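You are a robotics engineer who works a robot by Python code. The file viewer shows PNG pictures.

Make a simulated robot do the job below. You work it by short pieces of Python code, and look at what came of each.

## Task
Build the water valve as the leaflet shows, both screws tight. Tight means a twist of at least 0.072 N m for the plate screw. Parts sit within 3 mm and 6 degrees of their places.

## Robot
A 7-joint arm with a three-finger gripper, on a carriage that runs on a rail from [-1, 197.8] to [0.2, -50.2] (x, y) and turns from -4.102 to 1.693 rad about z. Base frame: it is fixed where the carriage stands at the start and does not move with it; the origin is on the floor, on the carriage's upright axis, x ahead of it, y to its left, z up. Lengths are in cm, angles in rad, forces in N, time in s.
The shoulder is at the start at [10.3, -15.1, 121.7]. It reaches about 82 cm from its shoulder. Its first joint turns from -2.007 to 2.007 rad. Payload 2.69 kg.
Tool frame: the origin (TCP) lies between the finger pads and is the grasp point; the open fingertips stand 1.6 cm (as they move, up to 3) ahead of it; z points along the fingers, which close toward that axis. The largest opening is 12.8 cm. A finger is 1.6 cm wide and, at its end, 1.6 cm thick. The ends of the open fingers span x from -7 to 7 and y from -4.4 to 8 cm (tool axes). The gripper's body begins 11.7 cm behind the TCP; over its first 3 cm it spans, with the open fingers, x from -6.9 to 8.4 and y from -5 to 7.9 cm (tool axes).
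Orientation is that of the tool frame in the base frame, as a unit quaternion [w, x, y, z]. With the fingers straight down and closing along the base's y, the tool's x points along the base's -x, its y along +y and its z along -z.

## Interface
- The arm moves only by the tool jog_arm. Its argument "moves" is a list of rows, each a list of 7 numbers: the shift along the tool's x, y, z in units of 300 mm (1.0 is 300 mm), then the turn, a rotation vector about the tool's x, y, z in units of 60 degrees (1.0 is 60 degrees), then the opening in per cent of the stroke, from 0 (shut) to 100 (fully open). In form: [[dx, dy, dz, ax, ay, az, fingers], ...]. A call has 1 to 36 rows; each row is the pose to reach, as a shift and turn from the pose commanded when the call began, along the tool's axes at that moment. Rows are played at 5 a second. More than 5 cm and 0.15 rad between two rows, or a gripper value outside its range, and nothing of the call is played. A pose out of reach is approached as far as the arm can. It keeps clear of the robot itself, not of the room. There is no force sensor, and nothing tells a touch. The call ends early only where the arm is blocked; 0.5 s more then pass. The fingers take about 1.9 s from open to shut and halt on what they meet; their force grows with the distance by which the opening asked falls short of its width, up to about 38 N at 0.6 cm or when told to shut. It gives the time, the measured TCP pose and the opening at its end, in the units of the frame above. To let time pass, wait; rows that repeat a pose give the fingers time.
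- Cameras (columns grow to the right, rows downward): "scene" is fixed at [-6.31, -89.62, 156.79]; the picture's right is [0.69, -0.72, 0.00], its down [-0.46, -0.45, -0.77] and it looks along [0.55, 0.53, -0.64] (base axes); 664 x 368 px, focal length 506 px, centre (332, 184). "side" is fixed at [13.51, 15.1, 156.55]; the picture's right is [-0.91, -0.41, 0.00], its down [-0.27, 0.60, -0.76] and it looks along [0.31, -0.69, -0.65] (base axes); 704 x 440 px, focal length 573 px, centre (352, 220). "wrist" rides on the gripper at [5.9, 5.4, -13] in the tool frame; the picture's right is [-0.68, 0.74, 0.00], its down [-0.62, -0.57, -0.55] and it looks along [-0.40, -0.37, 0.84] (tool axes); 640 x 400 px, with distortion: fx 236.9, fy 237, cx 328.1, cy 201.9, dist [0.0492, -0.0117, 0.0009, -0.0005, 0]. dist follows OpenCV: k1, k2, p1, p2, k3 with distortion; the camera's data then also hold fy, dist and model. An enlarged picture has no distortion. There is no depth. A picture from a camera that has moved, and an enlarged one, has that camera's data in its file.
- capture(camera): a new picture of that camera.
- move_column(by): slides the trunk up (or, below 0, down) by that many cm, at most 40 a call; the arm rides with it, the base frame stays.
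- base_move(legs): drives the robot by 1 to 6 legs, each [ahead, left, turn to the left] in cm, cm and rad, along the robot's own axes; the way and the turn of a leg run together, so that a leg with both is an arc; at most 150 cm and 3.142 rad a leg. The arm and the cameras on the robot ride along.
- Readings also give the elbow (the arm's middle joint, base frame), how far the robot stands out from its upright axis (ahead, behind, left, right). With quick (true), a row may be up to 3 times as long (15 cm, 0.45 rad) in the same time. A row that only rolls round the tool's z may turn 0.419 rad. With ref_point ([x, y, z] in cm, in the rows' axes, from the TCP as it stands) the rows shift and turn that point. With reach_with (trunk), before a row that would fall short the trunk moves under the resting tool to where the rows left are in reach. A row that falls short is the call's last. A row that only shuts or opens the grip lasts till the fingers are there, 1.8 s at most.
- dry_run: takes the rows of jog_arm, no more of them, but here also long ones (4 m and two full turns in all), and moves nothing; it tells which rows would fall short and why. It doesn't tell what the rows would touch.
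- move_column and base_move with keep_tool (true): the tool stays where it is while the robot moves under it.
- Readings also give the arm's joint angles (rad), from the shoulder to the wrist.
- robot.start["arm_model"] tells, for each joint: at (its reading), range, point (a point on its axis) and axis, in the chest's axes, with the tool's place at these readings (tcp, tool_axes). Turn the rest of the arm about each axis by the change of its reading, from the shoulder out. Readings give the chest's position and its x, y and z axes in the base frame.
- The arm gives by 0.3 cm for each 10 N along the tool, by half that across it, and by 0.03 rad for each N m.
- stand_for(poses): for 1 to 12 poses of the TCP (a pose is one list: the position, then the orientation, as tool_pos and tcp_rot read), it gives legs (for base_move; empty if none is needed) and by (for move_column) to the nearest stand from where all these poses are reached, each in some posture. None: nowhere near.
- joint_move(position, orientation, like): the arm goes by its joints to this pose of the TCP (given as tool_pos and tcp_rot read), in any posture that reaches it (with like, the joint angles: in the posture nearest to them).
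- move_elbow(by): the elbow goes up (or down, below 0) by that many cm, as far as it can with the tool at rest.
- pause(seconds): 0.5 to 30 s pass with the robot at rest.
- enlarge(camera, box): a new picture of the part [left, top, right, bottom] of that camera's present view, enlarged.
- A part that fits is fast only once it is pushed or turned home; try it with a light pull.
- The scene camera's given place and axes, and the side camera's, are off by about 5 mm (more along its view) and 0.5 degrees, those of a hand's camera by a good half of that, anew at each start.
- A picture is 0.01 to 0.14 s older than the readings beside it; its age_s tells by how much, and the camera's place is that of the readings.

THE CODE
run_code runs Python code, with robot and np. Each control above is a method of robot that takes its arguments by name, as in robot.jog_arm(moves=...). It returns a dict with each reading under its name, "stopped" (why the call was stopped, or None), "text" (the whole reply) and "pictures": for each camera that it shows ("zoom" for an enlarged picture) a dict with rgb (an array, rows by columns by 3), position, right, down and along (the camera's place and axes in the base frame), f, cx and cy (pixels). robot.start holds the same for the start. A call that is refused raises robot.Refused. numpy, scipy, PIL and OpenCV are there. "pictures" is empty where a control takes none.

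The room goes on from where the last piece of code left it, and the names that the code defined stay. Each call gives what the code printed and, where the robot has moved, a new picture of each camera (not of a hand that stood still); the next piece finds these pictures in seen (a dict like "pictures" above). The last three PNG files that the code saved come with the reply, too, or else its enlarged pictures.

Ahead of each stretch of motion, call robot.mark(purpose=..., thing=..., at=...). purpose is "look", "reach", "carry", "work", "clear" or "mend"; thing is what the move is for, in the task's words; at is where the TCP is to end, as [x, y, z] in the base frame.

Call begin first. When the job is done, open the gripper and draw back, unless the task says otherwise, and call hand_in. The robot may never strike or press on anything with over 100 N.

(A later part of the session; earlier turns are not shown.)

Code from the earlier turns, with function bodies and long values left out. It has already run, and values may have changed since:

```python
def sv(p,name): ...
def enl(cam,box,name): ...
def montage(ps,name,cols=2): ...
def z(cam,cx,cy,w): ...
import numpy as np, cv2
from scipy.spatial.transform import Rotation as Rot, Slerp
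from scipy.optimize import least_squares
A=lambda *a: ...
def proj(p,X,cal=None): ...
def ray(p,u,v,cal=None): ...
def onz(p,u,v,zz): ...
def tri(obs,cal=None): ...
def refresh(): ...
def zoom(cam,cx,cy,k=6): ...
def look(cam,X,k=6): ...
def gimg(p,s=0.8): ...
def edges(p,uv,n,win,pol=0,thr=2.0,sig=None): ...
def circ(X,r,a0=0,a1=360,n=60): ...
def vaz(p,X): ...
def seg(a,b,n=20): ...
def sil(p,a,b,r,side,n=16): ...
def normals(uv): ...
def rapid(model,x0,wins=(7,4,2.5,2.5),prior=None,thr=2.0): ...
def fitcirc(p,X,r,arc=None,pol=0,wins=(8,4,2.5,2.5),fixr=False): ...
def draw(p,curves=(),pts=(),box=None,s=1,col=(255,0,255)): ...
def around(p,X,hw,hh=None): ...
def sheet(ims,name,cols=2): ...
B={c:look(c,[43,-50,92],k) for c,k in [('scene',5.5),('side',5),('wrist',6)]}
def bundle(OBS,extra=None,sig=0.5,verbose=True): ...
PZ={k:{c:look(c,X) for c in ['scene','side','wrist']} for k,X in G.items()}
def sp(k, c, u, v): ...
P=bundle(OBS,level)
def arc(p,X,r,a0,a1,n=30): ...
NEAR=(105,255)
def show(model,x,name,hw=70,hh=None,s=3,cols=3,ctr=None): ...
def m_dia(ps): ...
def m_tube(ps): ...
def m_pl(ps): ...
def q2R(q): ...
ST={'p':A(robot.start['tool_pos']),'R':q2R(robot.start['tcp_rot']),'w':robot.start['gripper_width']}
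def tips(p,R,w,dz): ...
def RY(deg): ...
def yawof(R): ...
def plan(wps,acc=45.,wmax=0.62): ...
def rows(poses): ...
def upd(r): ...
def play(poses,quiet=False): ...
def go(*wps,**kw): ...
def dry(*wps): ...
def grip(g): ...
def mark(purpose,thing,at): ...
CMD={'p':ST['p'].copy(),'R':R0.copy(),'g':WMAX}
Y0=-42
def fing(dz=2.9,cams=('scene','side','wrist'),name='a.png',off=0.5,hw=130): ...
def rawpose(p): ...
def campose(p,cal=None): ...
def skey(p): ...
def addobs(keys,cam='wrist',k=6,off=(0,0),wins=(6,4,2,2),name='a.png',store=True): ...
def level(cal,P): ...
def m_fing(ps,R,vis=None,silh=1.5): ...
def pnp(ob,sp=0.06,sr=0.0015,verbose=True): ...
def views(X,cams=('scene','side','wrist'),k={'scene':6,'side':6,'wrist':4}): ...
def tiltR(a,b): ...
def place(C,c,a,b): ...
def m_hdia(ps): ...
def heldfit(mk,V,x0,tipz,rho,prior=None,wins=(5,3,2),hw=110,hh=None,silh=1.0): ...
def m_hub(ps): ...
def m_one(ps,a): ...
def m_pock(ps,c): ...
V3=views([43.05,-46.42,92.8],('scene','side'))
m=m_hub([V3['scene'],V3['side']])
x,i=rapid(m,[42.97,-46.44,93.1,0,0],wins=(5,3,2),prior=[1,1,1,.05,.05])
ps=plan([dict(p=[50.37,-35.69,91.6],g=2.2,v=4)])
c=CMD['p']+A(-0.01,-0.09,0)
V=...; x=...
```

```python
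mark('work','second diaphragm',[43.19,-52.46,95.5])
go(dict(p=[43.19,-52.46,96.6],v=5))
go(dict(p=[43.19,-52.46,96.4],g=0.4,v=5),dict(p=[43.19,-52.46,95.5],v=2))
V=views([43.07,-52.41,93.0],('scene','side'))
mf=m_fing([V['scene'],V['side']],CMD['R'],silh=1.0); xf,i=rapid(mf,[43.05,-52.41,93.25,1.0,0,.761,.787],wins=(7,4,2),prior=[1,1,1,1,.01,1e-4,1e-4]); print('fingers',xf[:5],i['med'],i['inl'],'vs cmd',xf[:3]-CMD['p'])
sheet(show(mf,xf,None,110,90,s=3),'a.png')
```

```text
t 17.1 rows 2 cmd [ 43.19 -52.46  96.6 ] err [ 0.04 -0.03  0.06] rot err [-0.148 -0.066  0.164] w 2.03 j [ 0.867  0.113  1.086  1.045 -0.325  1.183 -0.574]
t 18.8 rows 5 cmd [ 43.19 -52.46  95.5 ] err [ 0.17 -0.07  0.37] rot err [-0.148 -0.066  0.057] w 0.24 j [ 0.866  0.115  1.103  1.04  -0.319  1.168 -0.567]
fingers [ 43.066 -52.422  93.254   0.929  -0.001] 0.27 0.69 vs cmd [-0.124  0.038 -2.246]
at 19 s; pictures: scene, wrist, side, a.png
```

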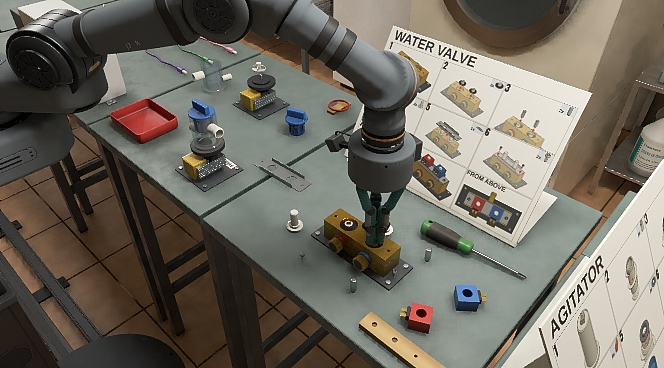

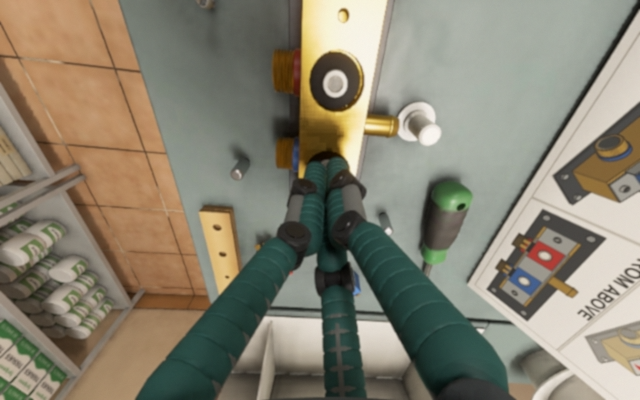

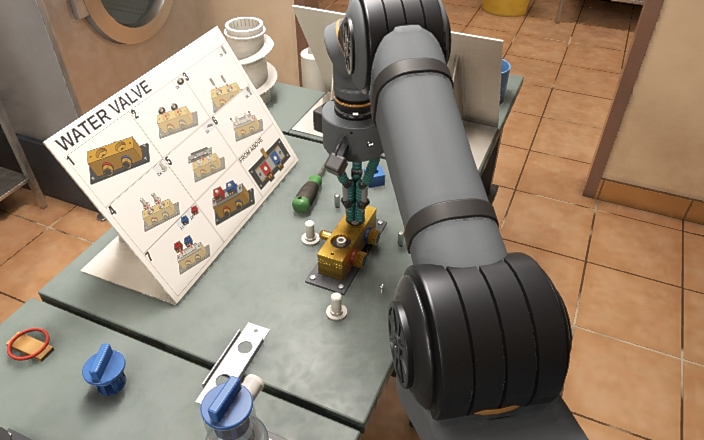

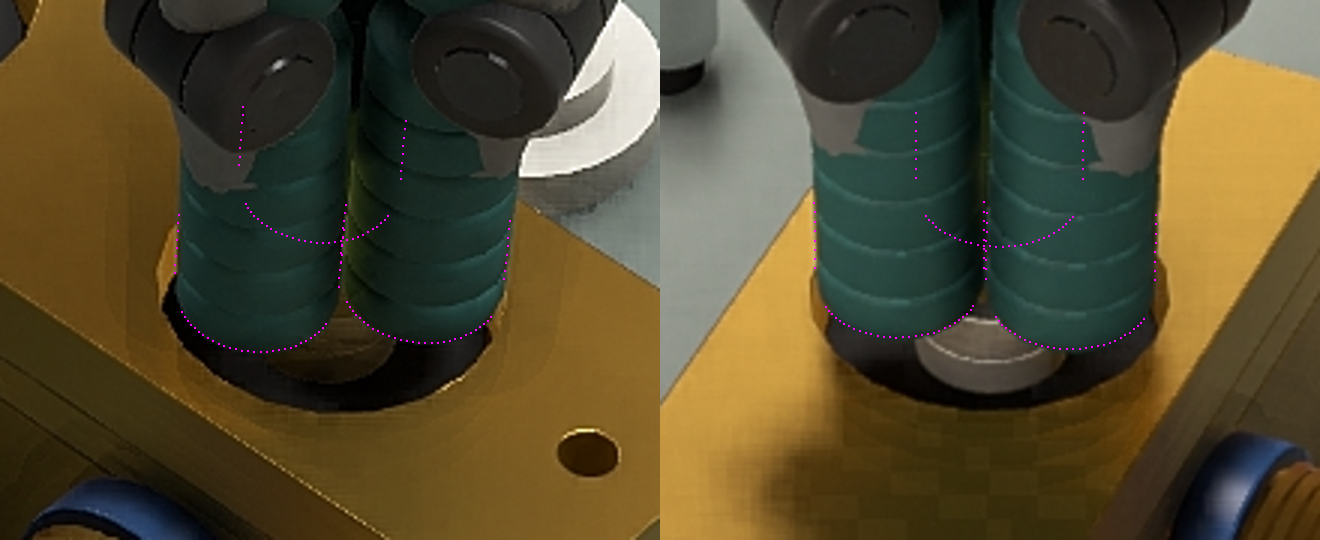

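```python
def m_pl(ps,tilt=True):
    def m(x):
        X,Y,Z,a,b=x; c=A(X,Y,Z); ax=tiltR(a,b)[:,2]; o=[]   # Z: top
        for p in ps:
            o+=[(p,sil(p,c-ax*.5,c-ax*2.0,.543,s),0) for s in (1,-1)]+[(p,place(arc(p,c,.388,0,360),c,a,b),0),(p,place(arc(p,c-A(0,0,2.403),.541,*NEAR),c,a,b),0)]
        return o
    return m
for k in ['pl1','pl2']:
    m=m_pl([PZ[k][c] for c in ['scene','side','wrist']]); x,i=rapid(m,[*(P[k]+A(-.08,.12,.16)),0,0],wins=(4,2,2),prior=[1,1,1,1e-4,1e-4]); print(k,x,i['med'],i['inl']); P[k]=x[:3]
for k in ['tube1','tube2']:
    m=m_tube([PZ[k]['scene'],PZ[k]['side']]); x,i=rapid(m,[*(P[k]+A(-.08,.1,.16)),0.785,88.98,1.04,88.49,1.6,87.91],wins=(3,2,1.5)); print(k,x,i['med'],i['inl']); P[k]=x[:3]
mark('reach','first plunger',[P['pl1'][0]+.1,P['pl1'][1],92.3])
t=P['pl1']+A(.1,-.03,0)
go(dict(p=CMD['p']+A(0,0,2.6),b=2,v=8),dict(p=[t[0],t[1],98.1],g=2.2,b=2.8),dict(p=[t[0],t[1],94.3],v=10))
def fingfit(V,X,z,rho,wins=(7,4,2),name=None,silh=1.0):
    mf=m_fing([V[c] for c in V],CMD['R'],silh=silh); xf,i=rapid(mf,[X[0],X[1],z,rho,0,.761,.787],wins=wins,prior=[1,1,1,1,.01,1e-4,1e-4]); print('fingers',xf[:5],i['med'],i['inl'],'vs cmd',xf[:3]-CMD['p'])
    if name: sheet(show(mf,xf,None,130,110,s=2.5),name,3)
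    return xf
V=views(P['pl1']+A(0,0,.5),('scene','side')); xf=fingfit(V,P['pl1'],91.42,1.9,name='a.png')
V3=views([43.07,-52.41,92.8],('scene','side')); m=m_hub([V3['scene'],V3['side']]); x,i=rapid(m,[43.04,-52.4,93.1,0,0],wins=(5,3,2),prior=[1,1,1,.05,.05]); print('placed',x,i['med'],i['inl']); show(m,x,'b.png',90,70,cols=2)
```

```text
pl1 [ 35.45  -54.515  90.766   0.      0.   ] 0.15 0.94
pl2 [ 49.855 -59.524  90.771   0.     -0.   ] 0.2 0.95
tube1 [ 39.036 -36.138  91.867   0.783  88.986   1.044  88.496   1.598  87.91 ] 0.17 0.92
tube2 [ 50.236 -49.288  91.851   0.784  88.971   1.035  88.483   1.595  87.899] 0.18 0.86
t 20.7 rows 7 cmd [ 35.55  -54.545  94.3  ] err [0.13  0.065 0.14 ] rot err [-0.041 -0.107  0.057] w 2.15 j [ 0.927  0.197  1.051  1.229 -0.269  1.007 -0.658]
fingers [ 35.494 -54.491  91.533   1.879   0.002] 0.17 0.97 vs cmd [-0.055  0.054 -2.767]
placed [ 43.067 -52.436  93.09   -0.009  -0.008] 0.25 0.63
at 21 s; pictures: scene, wrist, side, a.png, b.png
```

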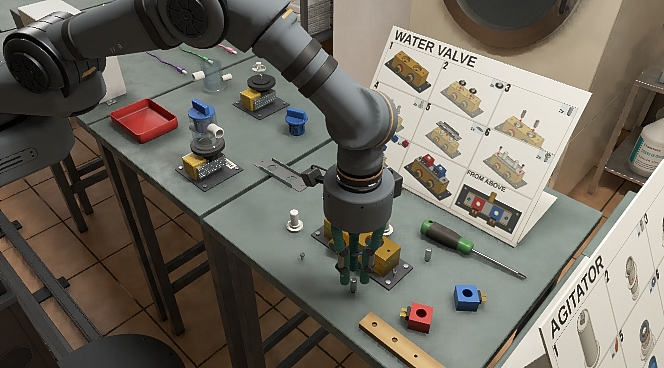

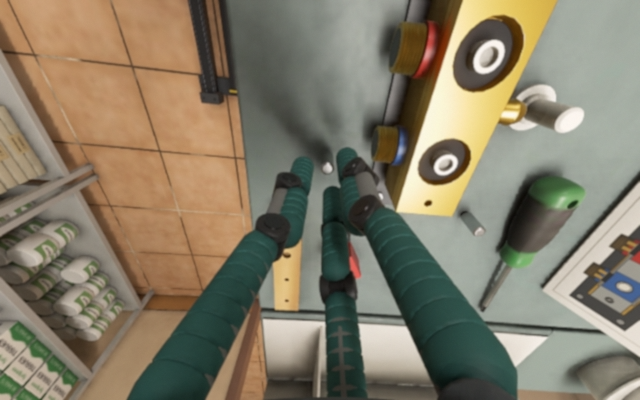

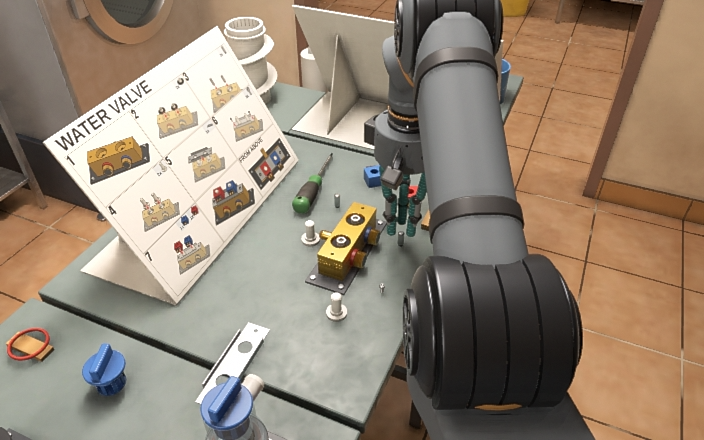

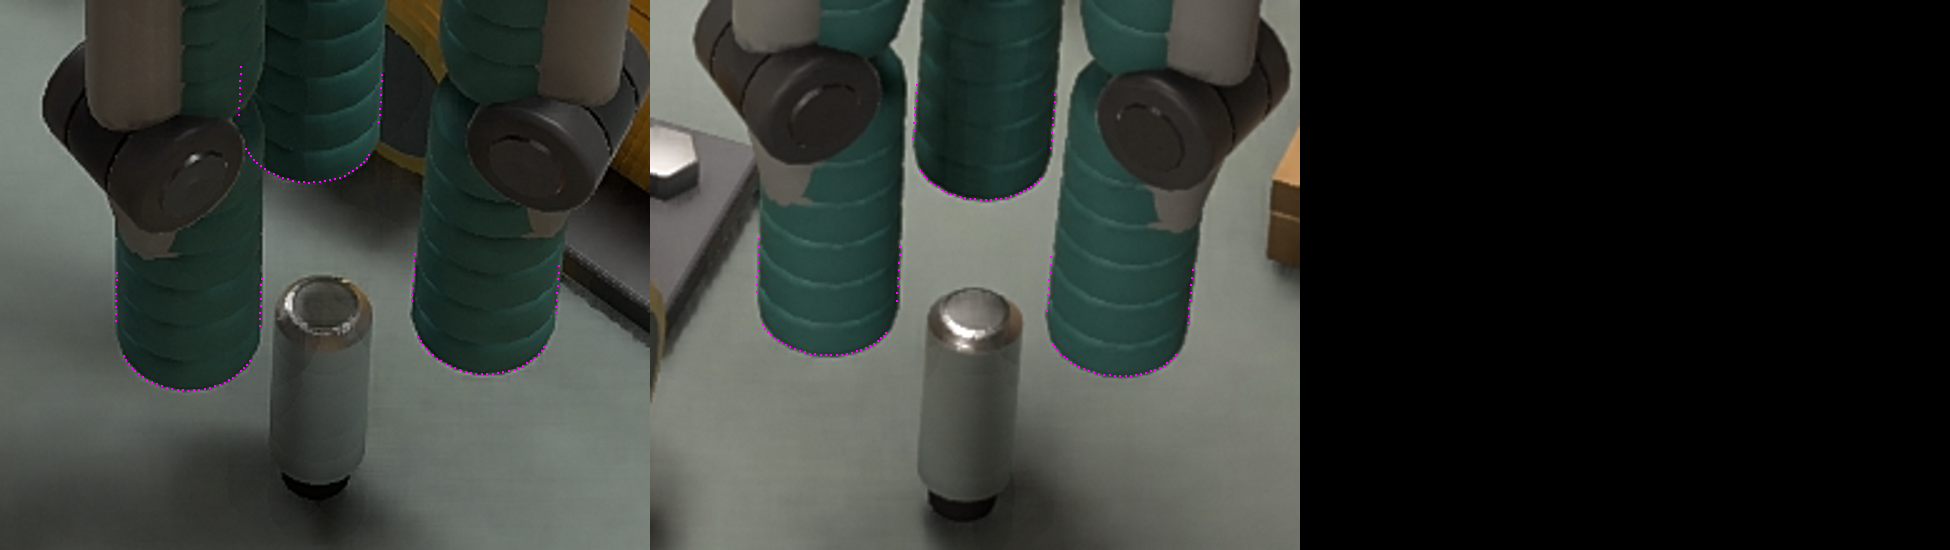

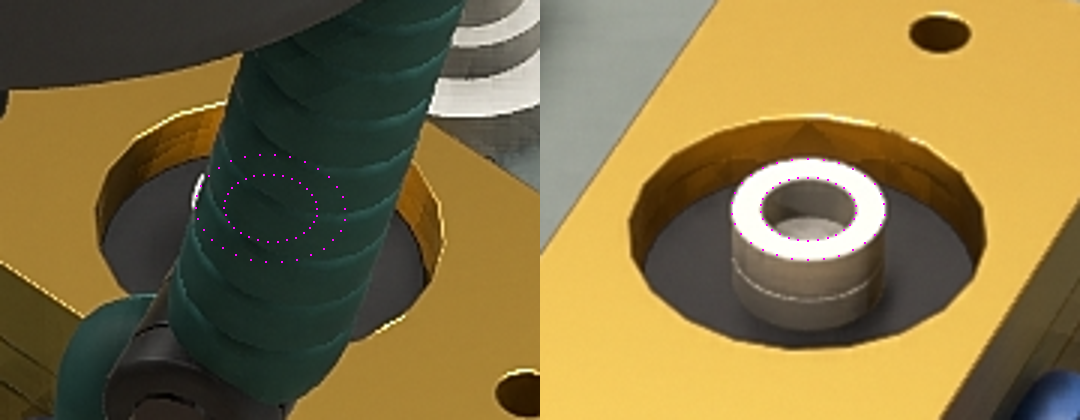

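```python
ps=plan([dict(p=CMD['p']+A(-.04,-.05,-2.1),g=1.9,v=5)])
play(ps+[(ps[-1][0],ps[-1][1],0.8)])
assert 0.9<ST['w']<1.2
V=views(P['pl1']+A(0,0,-1),('scene','side'))
x,xf=heldfit(m_pl,V,[*P['pl1'],0,0],89.5,1.3,prior=[1,1,1,.05,.05],hh=100)
```

```text
t 22.3 rows 4 cmd [ 35.51  -54.595  92.2  ] err [0.23  0.035 0.05 ] rot err [ 0.107 -0.041  0.057] w 1.07 j [ 0.923  0.199  1.103  1.213 -0.257  0.965 -0.646]
part [ 35.551 -54.527  90.803] tilt [0.546 2.247] [] 0.36 0.63
fingers [ 35.501 -54.521  89.502   1.313  -0.002] 0.23 0.74 vs cmd [-0.009  0.074 -2.698]
at 22 s; pictures: scene, wrist, side, a.png
```

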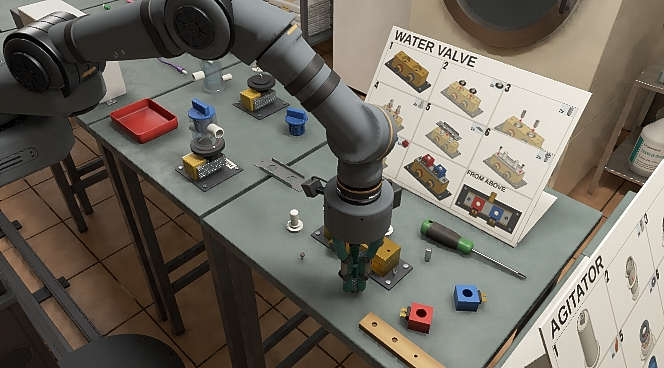

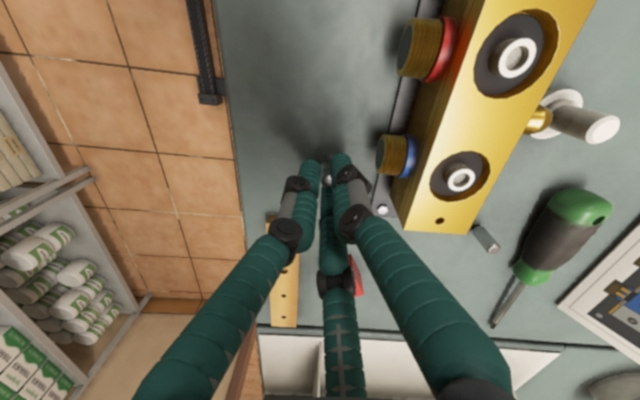

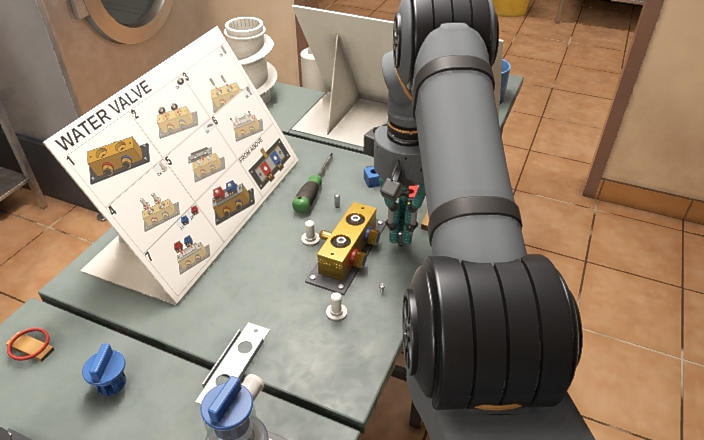

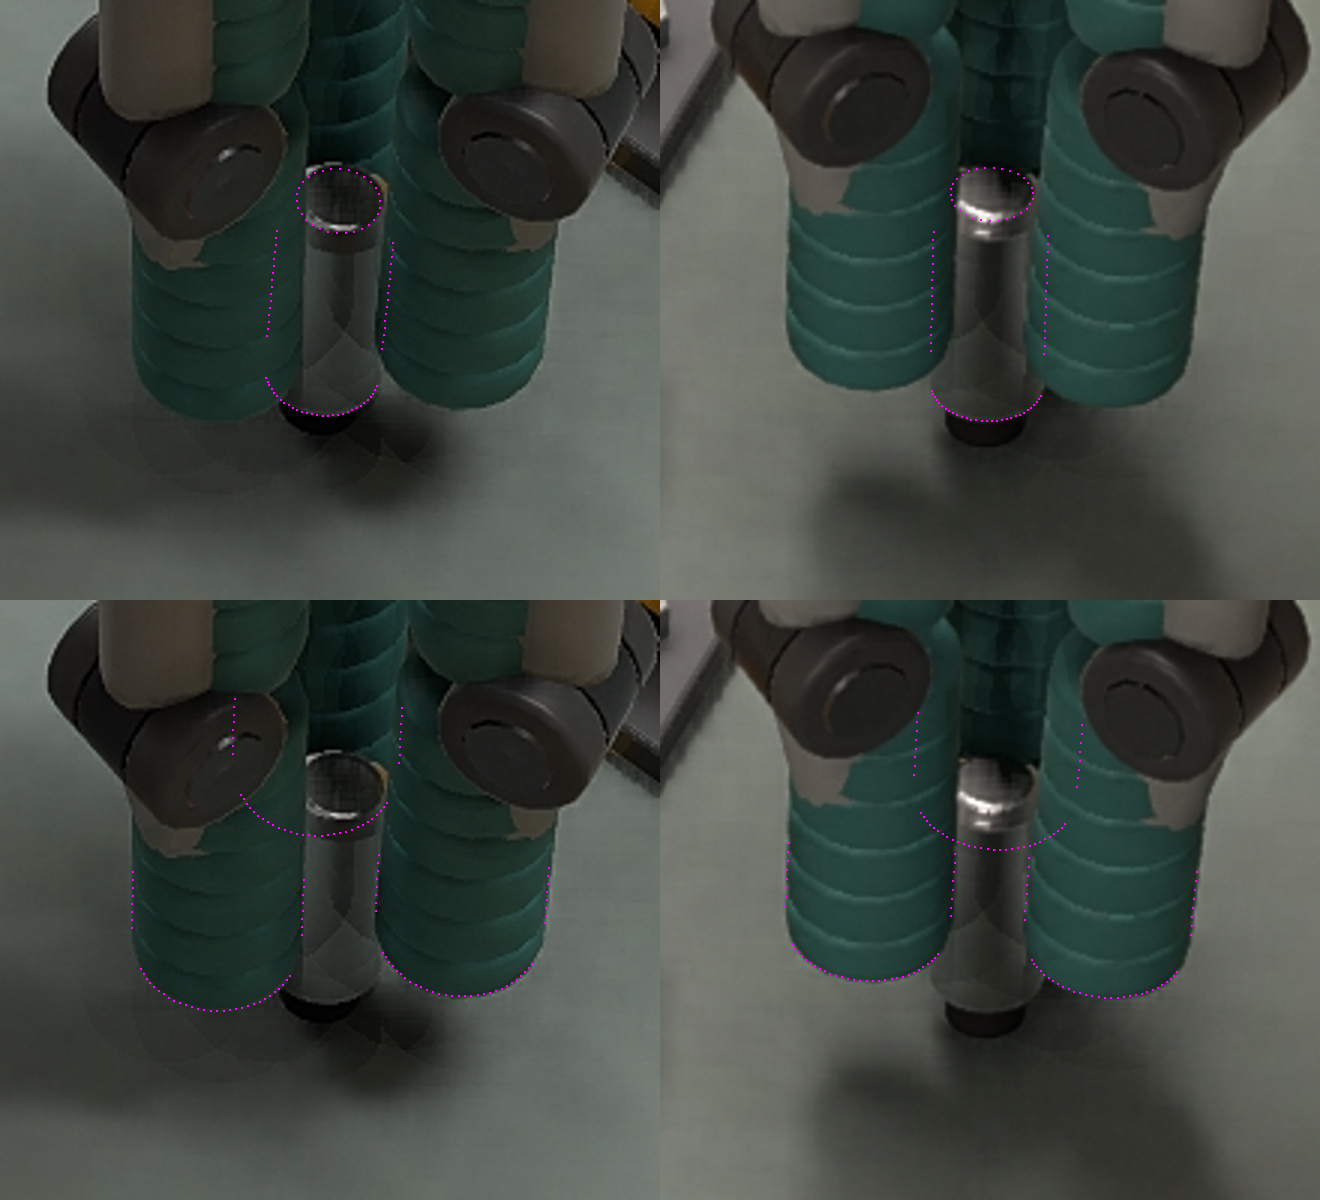

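```python
m=lambda x:[(p,arc(p,[*P['pl2'][:2],x[0]],x[1],100,260),0) for p in [PZ['pl2']['scene'],PZ['pl2']['side']]]
x,i=rapid(m,[87.92,0.39],wins=(2,1.5)); print('tip',x,i['med'],i['inl']); TIPZ,TIPR=x
HUB={'R':A(42.975,-46.437,93.13),'B':A(43.044,-52.398,93.13)}
mark('carry','first plunger',[43.09,-46.46,96.9])
go(dict(p=CMD['p']*A(1,1,0)+A(0,0,100.3),b=3),dict(p=[43.09,-46.46,100.3],b=2.2),dict(p=[43.09,-46.46,97.85],v=6))
def m_hpl(ps):
    def m(x):
        X,Y,Z,a,b=x; c=A(X,Y,Z); o=[]   # c: bottom centre
        for p in ps:
            o+=[(p,place(C,c,a,b),0) for C in [arc(p,c+A(0,0,P['pl2'][2]-TIPZ),.388,130,230),arc(p,c+A(0,0,P['pl2'][2]-2.403-TIPZ),.541,*NEAR),arc(p,c,TIPR,100,260)]]
        return o
    return m
V=views(HUB['R']+A(0,0,1.5),('scene','side'))
x,xf=heldfit(m_hpl,V,[42.97,-46.44,93.55,0,0],95.13,1.31,prior=[1,1,1,.05,.05],hh=100)
```

```text
tip [87.902  0.386] 0.21 1.0
t 24.5 rows 9 cmd [ 43.09 -46.46  97.85] err [ 0.03 -0.06  0.12] rot err [ 0.041  0.107 -0.091] w 1.02 j [ 0.817  0.106  0.888  1.429 -0.257  0.965 -0.447]
part [ 43.008 -46.413  93.557] tilt [0.309 1.708] [] 0.24 0.92
fingers [ 43.05  -46.443  95.132   1.296  -0.004] 0.26 0.72 vs cmd [-0.04   0.017 -2.718]
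at 25 s; pictures: scene, wrist, side, a.png
```

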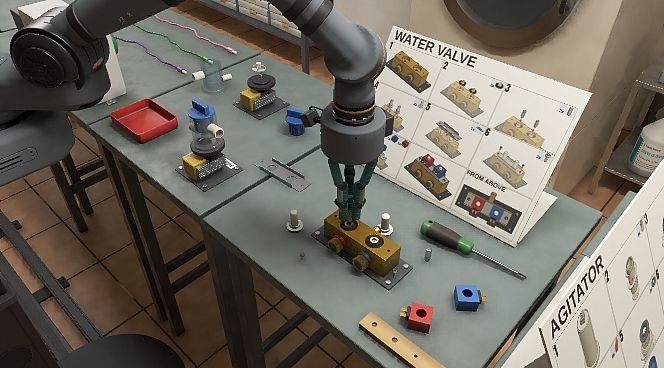

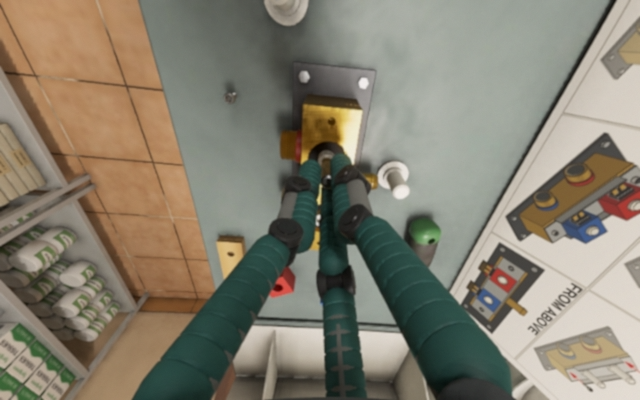

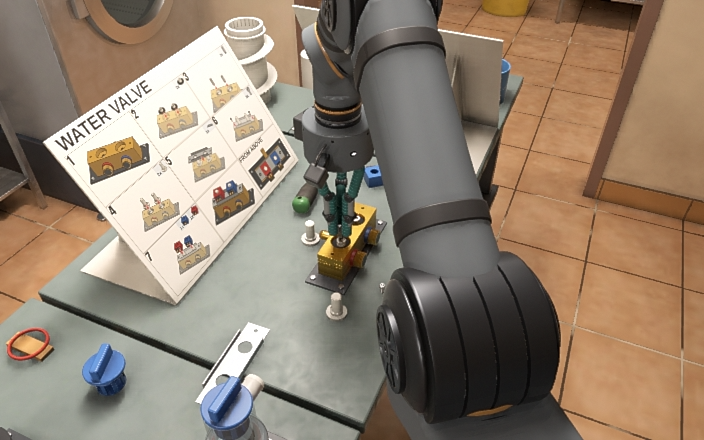

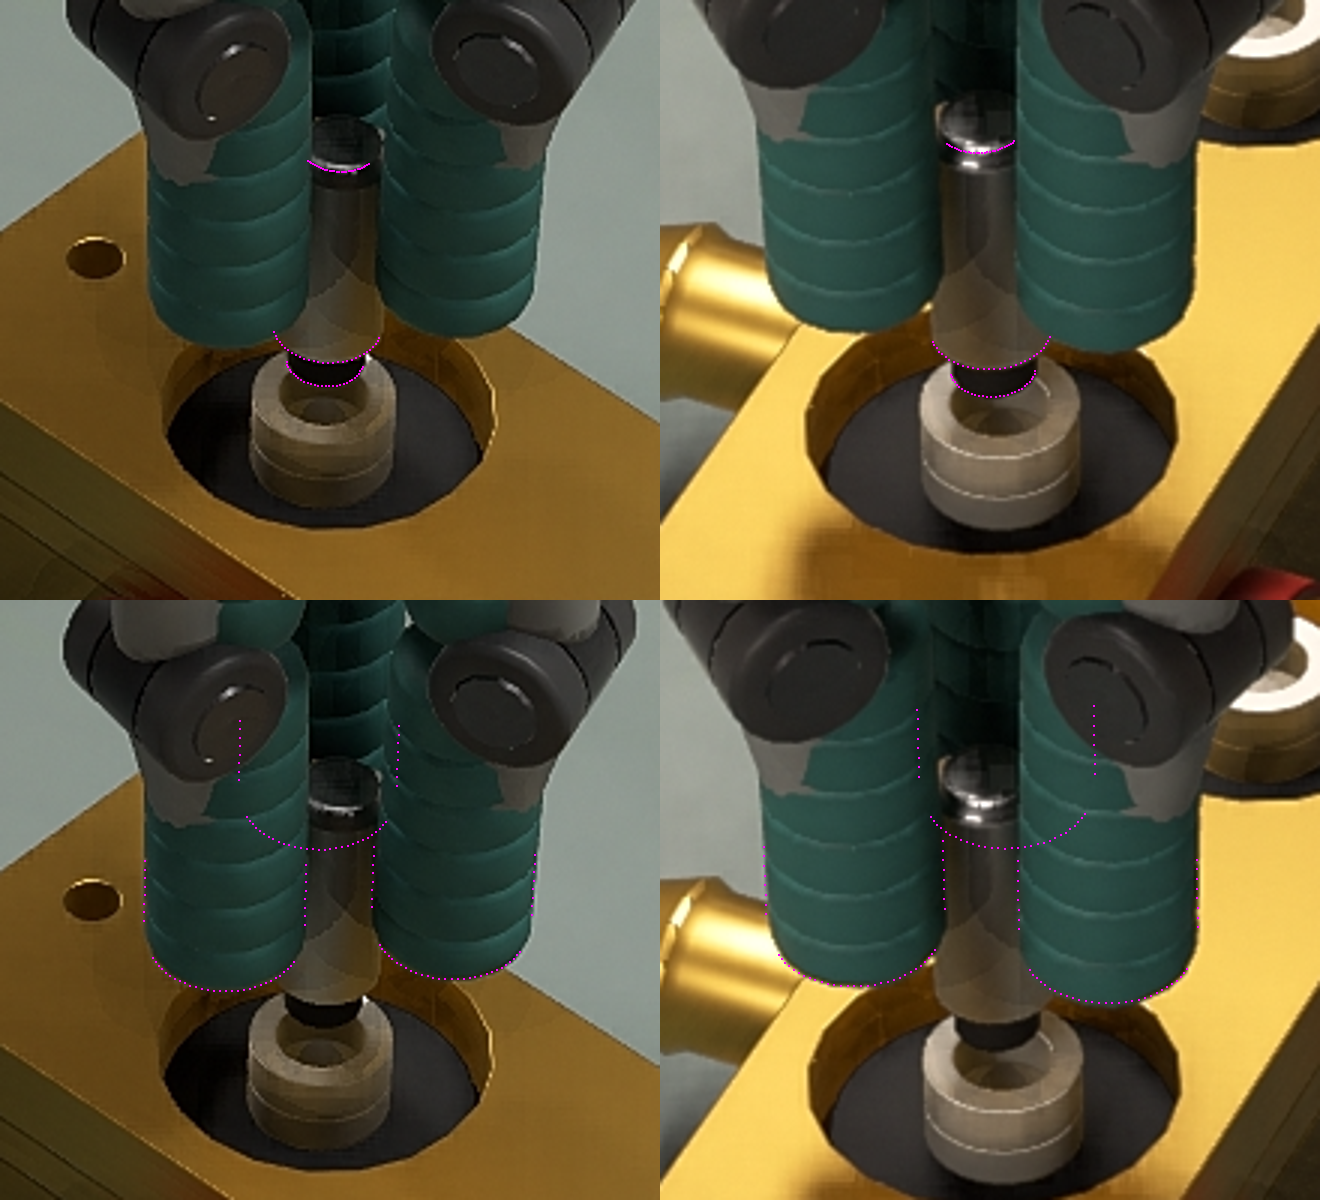

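```python
c=CMD['p']+A(-0.02,-0.06,0)
go(dict(p=c+A(0,0,-.15),v=1.5,b=.1),dict(p=c+A(0,0,-1.0),v=1.5))
V=views(HUB['R']+A(0,0,1),('scene','side'))
def m_spl(ps):
    def m(x):
        X,Y,Z,a,b=x; c=A(X,Y,Z); o=[]   # c: bottom centre
        for p in ps:
            o+=[(p,place(C,c,a,b),0) for C in [arc(p,c+A(0,0,P['pl2'][2]-TIPZ),.388,130,230),arc(p,c+A(0,0,P['pl2'][2]-2.403-TIPZ),.541,*NEAR)]]
        return o
    return m
x,xf=heldfit(m_spl,V,[42.98,-46.44,92.67,0.005,0.03],94.23,1.3,prior=[1,1,1,.05,.05],hh=100)
```

```text
t 25.6 rows 4 cmd [ 43.07 -46.52  96.85] err [0.17 0.04 0.12] rot err [ 0.     0.    -0.091] w 1.02 j [ 0.815  0.11   0.909  1.429 -0.248  0.939 -0.44 ]
part [ 43.007 -46.459  92.704] tilt [0.088 1.342] [] 0.2 0.92
fingers [ 43.047 -46.473  94.267   1.294  -0.003] 0.23 0.75 vs cmd [-0.023  0.047 -2.583]
at 26 s; pictures: scene, wrist, side, a.png
```

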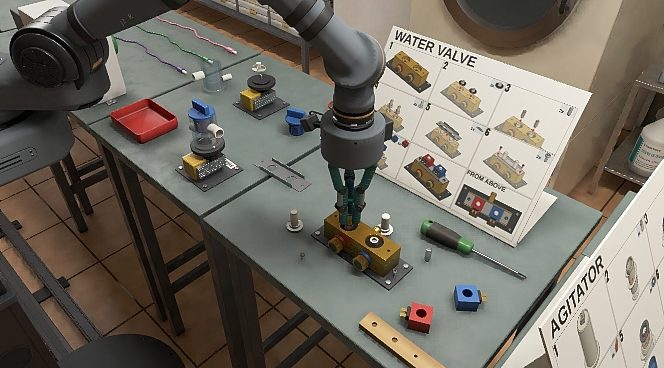

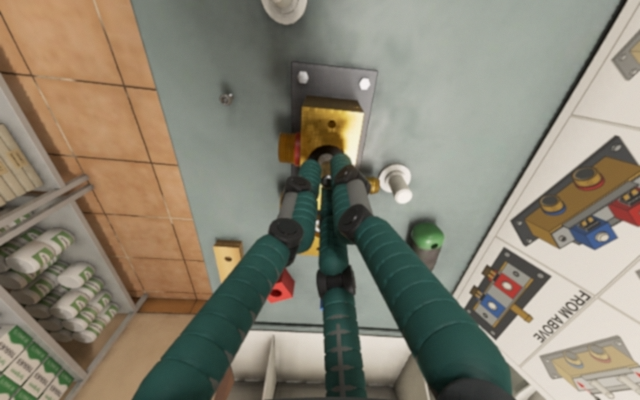

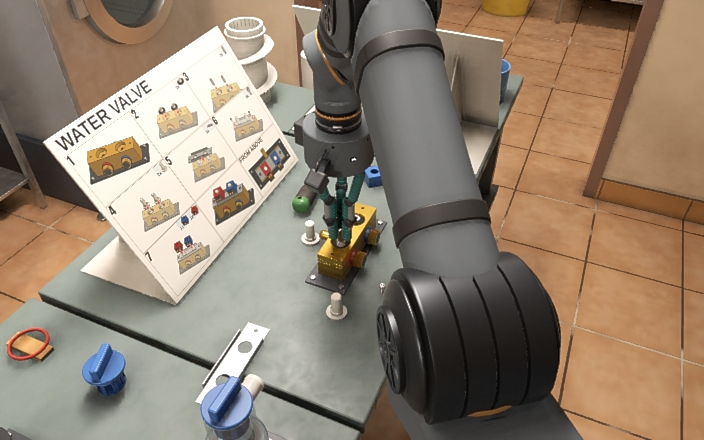

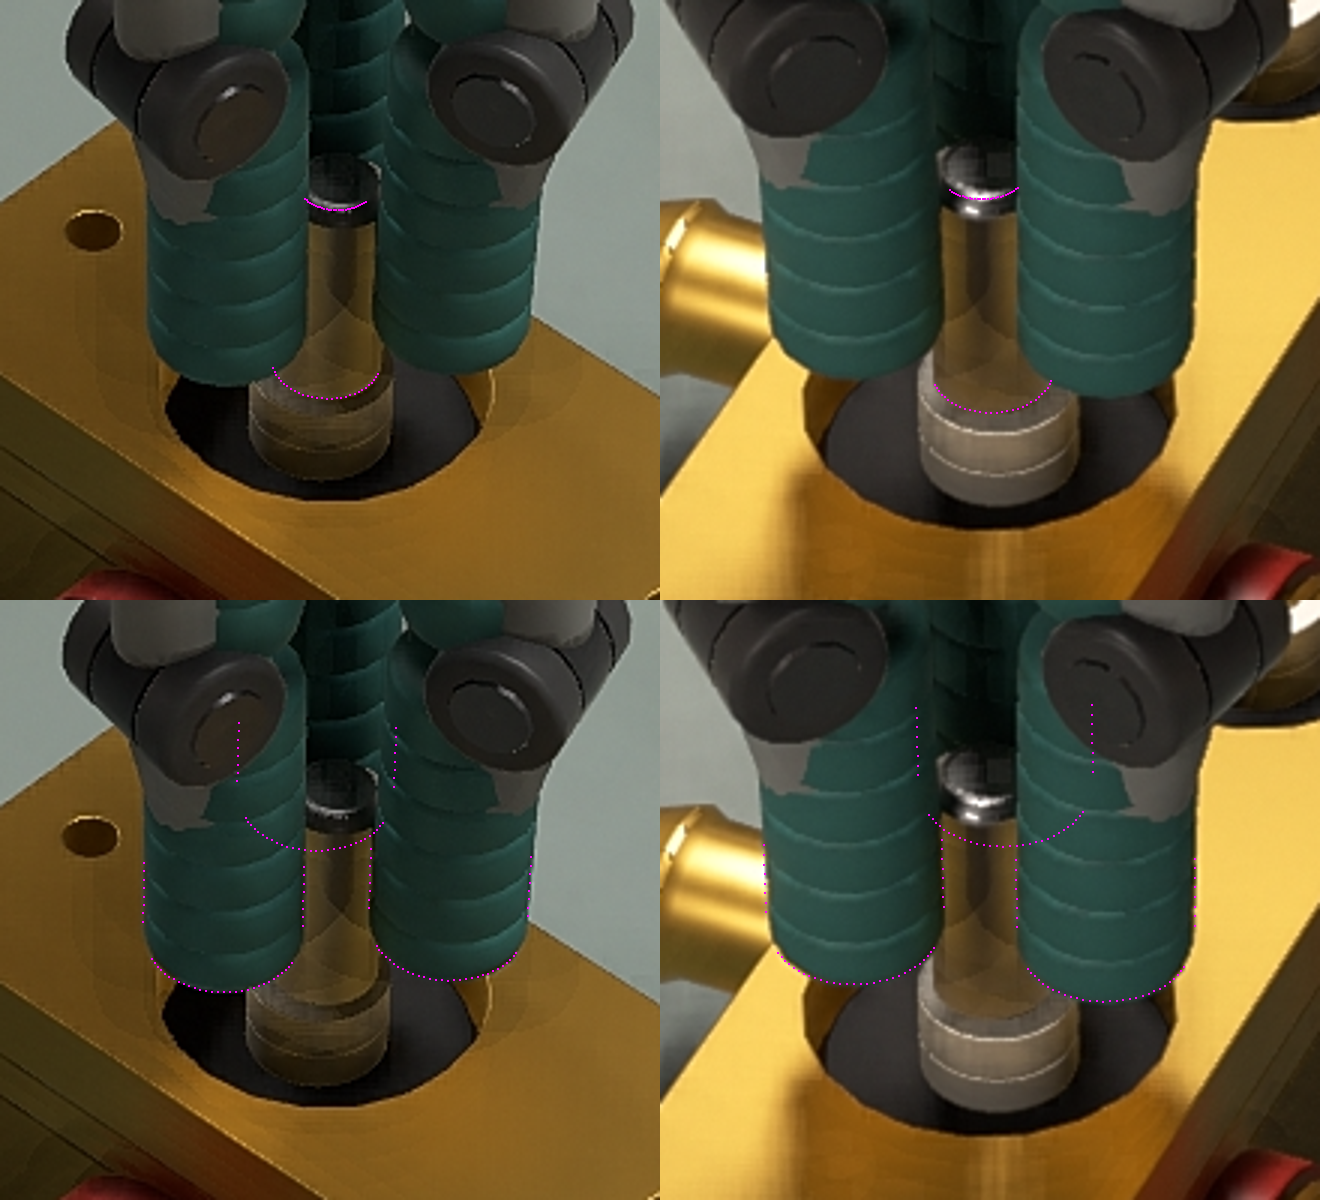

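```python
mark('clear','first plunger',CMD['p']+A(0,0,3))
grip(2.1)
mark('reach','second plunger',[P['pl2'][0]+.1,P['pl2'][1],92.2])
t=P['pl2']+A(.1,-.05,0)
go(dict(p=CMD['p']+A(0,0,2.2),v=6,b=.5),dict(p=CMD['p']+A(0,0,4.0),b=1.7,v=10),dict(p=[t[0],t[1],99.5],b=3.5),dict(p=[t[0],t[1],94.3],v=10))
V=views(P['pl2']+A(0,0,.5),('scene','side')); xf=fingfit(V,P['pl2'],91.5,1.86,name='a.png')
V3=views(HUB['R']+A(0,0,1),('scene','side')); m=m_pl([V3['scene'],V3['side']]); x,i=rapid(m,[43.0,-46.45,95.56,0,0],wins=(5,3,2),prior=[1,1,1,.05,.05]); print('placed',x,i['med'],i['inl']); show(m,x,'b.png',90,90,cols=2)
```

```text
t 26.4 rows 1 cmd [ 43.07 -46.52  96.85] err [ 0.26 -0.02  0.3 ] rot err [ 0.     0.    -0.091] w 2.07 j [ 0.815  0.11   0.909  1.433 -0.248  0.934 -0.44 ]
t 28.6 rows 10 cmd [ 49.955 -59.574  94.3  ] err [-2.815  5.424  5.84 ] rot err [0.    0.    0.057] w 2.07 j [ 0.962 -0.056  1.365  0.271 -0.572  1.82  -0.747]
fingers [ 49.839 -59.567  91.597   1.865   0.032] 0.66 0.16 vs cmd [-0.116  0.006 -2.703]
placed [ 43.024 -46.475  95.582   0.018   0.011] 0.27 0.89
at 29 s; pictures: scene, wrist, side, a.png, b.png
```

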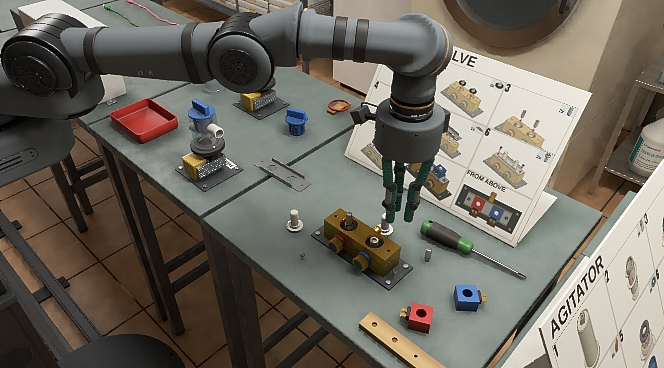

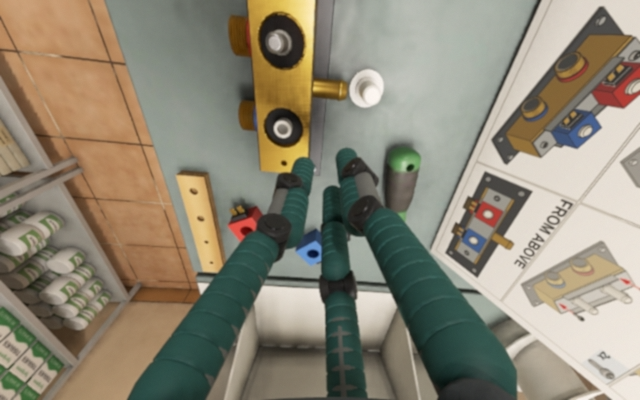

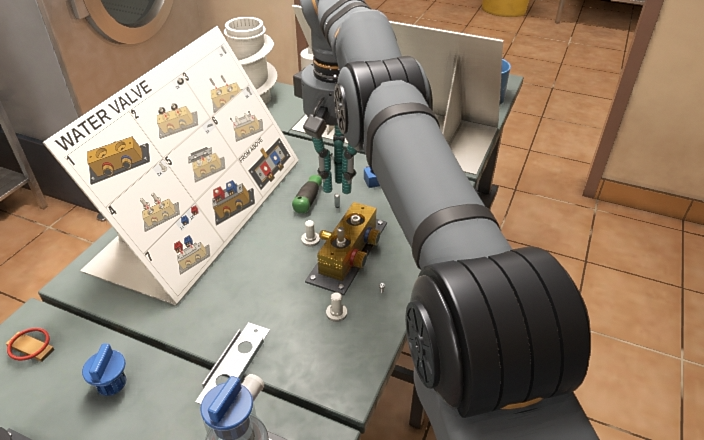

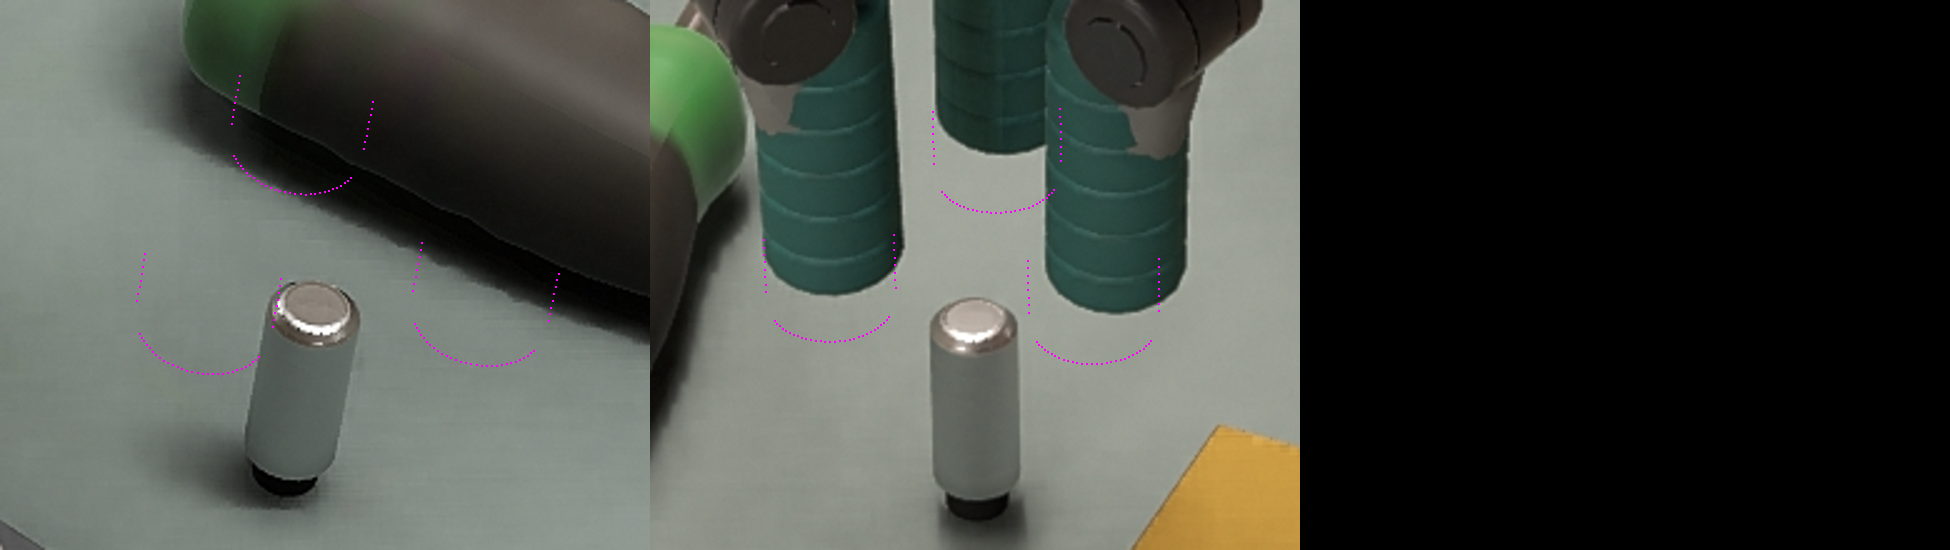

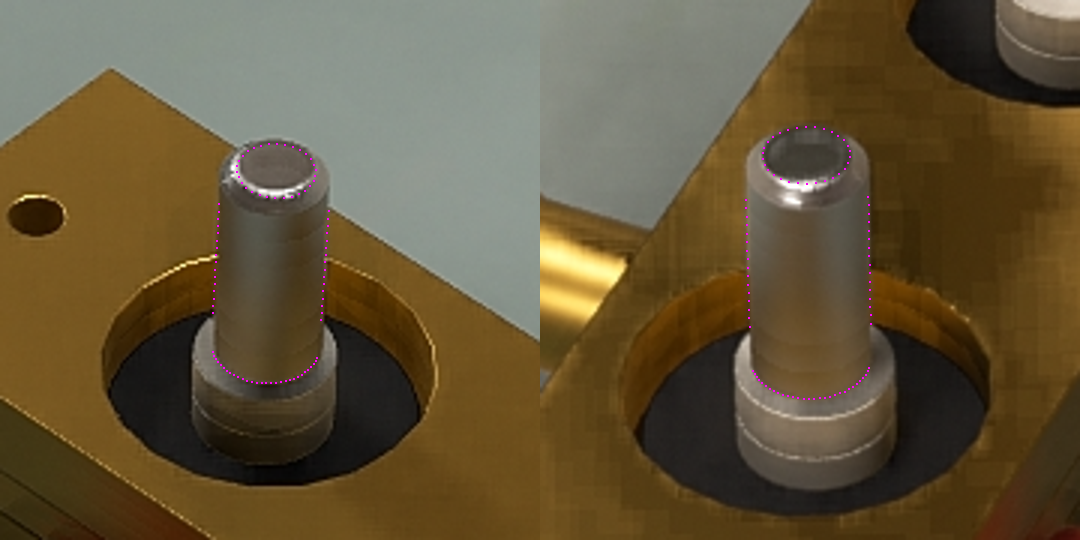

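```python
print(ST['r']['text'])
def R2q(R):
    q=Rot.from_matrix(R).as_quat(); return [float(q[3]),float(q[0]),float(q[1]),float(q[2])]
tg={'pl2':(49.9,-59.5,92.2),'tube1':(39,-36.1,93),'tube2':(50.2,-49.3,93),'plate':(48.6,-22,91),'s1':(34.3,-43.3,92),'s2':(42,-58.5,92.4),'red':(38.1,-66.4,92),'blue':(46.5,-69.6,92),'sd':(57,-60,92),'vR':(43,-43.2,103),'vB':(43,-55.6,103)}
print(robot.stand_for(poses=[[*map(float,v),*R2q(RY(Y0))] for v in tg.values()])['text'])
AM=robot.start['arm_model']
def fk(q,chest):
    Rm=np.eye(3); t=np.zeros(3); pts=[]
    for k in range(7):
        a=A(AM['axis'][k]); c=A(AM['point'][k]); pts.append(Rm@c+t+chest)
        Rk=Rot.from_rotvec(a/np.linalg.norm(a)*(q[k]-AM['at'][k])).as_matrix()
        t=Rm@(c-Rk@c)+t; Rm=Rm@Rk
    return Rm@A(AM['tcp'])+t+chest,Rm@A(AM['tool_axes']).T,pts
print(fk(ST['j'],A(ST['r']['chest position']))[:2],ST['p'],ST['R'])
RG=A(AM['range'])
def ik(p,R,chest,q0,wq=0.3):
    def res(q):
        a,b,_=fk(q,chest); return np.concatenate([a-A(p),30*Rot.from_matrix(b@R.T).as_rotvec(),wq*(q-q0)*A(1,1,.3,.3,.3,.3,.1)])
    s=least_squares(res,np.clip(q0,RG[:,0]+1e-3,RG[:,1]-1e-3),bounds=(RG[:,0],RG[:,1])); return s.x,np.linalg.norm(s.fun[:6])
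for cy in (-15,-20,-25):
    print(cy)
    for k,v in tg.items():
        q,e=ik(v,RY(Y0),A(0.1,cy,123.8),A(.7,.1,.9,1.5,-.2,.9,-.3)); print('  ',k,q,round(e,2))
```

```text
t: 28.6
tool_pos: [47.14, -54.15, 100.14]
tcp_rot: [0.0, 0.358, 0.934, 0.0]
gripper_width: 2.07
joint angles: [0.962, -0.056, 1.365, 0.271, -0.572, 1.82, -0.747]
elbow: [32.62, -35.42, 126.03]
out of reach, approached as far as the arm can: row 6 (row 6: the arm is stretched; short by 2.2 cm and 0.0 rad)
joints allow a turn about the tool's z of: [3.84, -2.269]
trunk travel left (down, up): [-85.4, 13.6]
robot x, y, heading: [0.07, 0.03, -0.002]
stands out: [54.5, 21.8, 218.9, 71.2]
chest position: [-0.03, 0.05, 123.84]
chest axes: [[1.0, 0.0, 0.0001], [0.0, 1.0, 0.0002], [-0.0001, -0.0002, 1.0]]
legs: [[0.14, -29.53, 0.0]]
by: 0.0
(array([ 47.222, -54.016, 100.249]), array([[-0.745,  0.667, -0.   ],
       [ 0.667,  0.745, -0.   ],
       [-0.   , -0.   , -1.   ]])) [ 47.14 -54.15 100.14] [[-0.744  0.668  0.   ]
 [ 0.668  0.744  0.   ]
 [ 0.     0.    -1.   ]]
-15
   pl2 [ 0.714  0.106  1.11   1.205 -0.256  0.964 -0.343] 0.0
   tube1 [ 0.559  0.019  0.658  2.504  0.001 -0.023  0.165] 0.0
   tube2 [ 0.626  0.048  0.904  1.673 -0.168  0.656 -0.11 ] 0.0
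   plate [ 0.278 -0.179  0.768  2.307 -0.019  0.077  0.615] 0.0
   s1 [ 0.715  0.119  0.706  2.457  0.002 -0.025 -0.091] 0.0
   s2 [ 0.77   0.153  0.935  1.631 -0.172  0.669 -0.362] 0.0
   red [ 0.856  0.212  1.059  1.34  -0.227  0.865 -0.562] 0.0
   blue [ 0.858  0.099  1.465  0.398 -0.444  1.52  -0.667] 0.01
   sd [ 0.69   0.044  1.458  0.413 -0.44   1.51  -0.441] 0.01
   vR [ 0.62   0.05   0.424  2.136 -0.174  0.676 -0.11 ] 0.0
   vB [ 0.74   0.13   0.644  1.695 -0.248  0.937 -0.385] 0.0
-20
   pl2 [ 0.674  0.081  1.003  1.469 -0.202  0.779 -0.225] 0.0
   tube1 [ 0.182  0.468  0.652  2.566  0.022 -0.087  0.105] 0.02
   tube2 [ 0.576  0.014  0.841  1.84  -0.136  0.533  0.007] 0.0
   plate [ 0.196 -0.235  0.765  2.326 -0.014  0.06   0.756] 0.0
   s1 [ 0.431  0.445  0.697  2.566  0.035 -0.14  -0.108] 0.02
   s2 [ 0.731  0.127  0.854  1.849 -0.129  0.507 -0.254] 0.0
   red [ 0.826  0.195  0.947  1.626 -0.17   0.661 -0.458] 0.0
   blue [ 0.777  0.147  1.177  1.057 -0.286  1.062 -0.476] 0.0
   sd [ 0.632  0.045  1.206  0.989 -0.3    1.109 -0.244] 0.0
   vR [ 0.555  0.009  0.355  2.268 -0.154  0.601  0.015] 0.0
   vB [ 0.697  0.101  0.545  1.894 -0.213  0.817 -0.279] 0.0
-25
   pl2 [ 0.63   0.052  0.923  1.676 -0.162  0.63  -0.11 ] 0.0
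   tube1 [ 0.797 -0.803  0.652  2.566  0.02  -0.087  0.762] 0.02
   tube2 [ 0.52  -0.024  0.793  1.977 -0.109  0.43   0.128] 0.0
   plate [ 0.116 -0.293  0.766  2.316 -0.016  0.069  0.892] 0.0
   s1 [ 0.03   0.928  0.697  2.566  0.036 -0.14  -0.191] 0.02
   s2 [ 0.686  0.096  0.792  2.035 -0.092  0.364 -0.14 ] 0.0
   red [ 0.793  0.171  0.861  1.86  -0.123  0.486 -0.354] 0.0
   blue [ 0.74   0.128  1.043  1.38  -0.219  0.837 -0.354] 0.0
   sd [ 0.589  0.017  1.09   1.265 -0.242  0.917 -0.116] 0.0
   vR [ 0.481 -0.036  0.299  2.375 -0.138  0.542  0.15 ] 0.0
   vB [ 0.647  0.068  0.46   2.064 -0.185  0.717 -0.167] 0.0
at 29 s; pictures: scene, wrist, side
```

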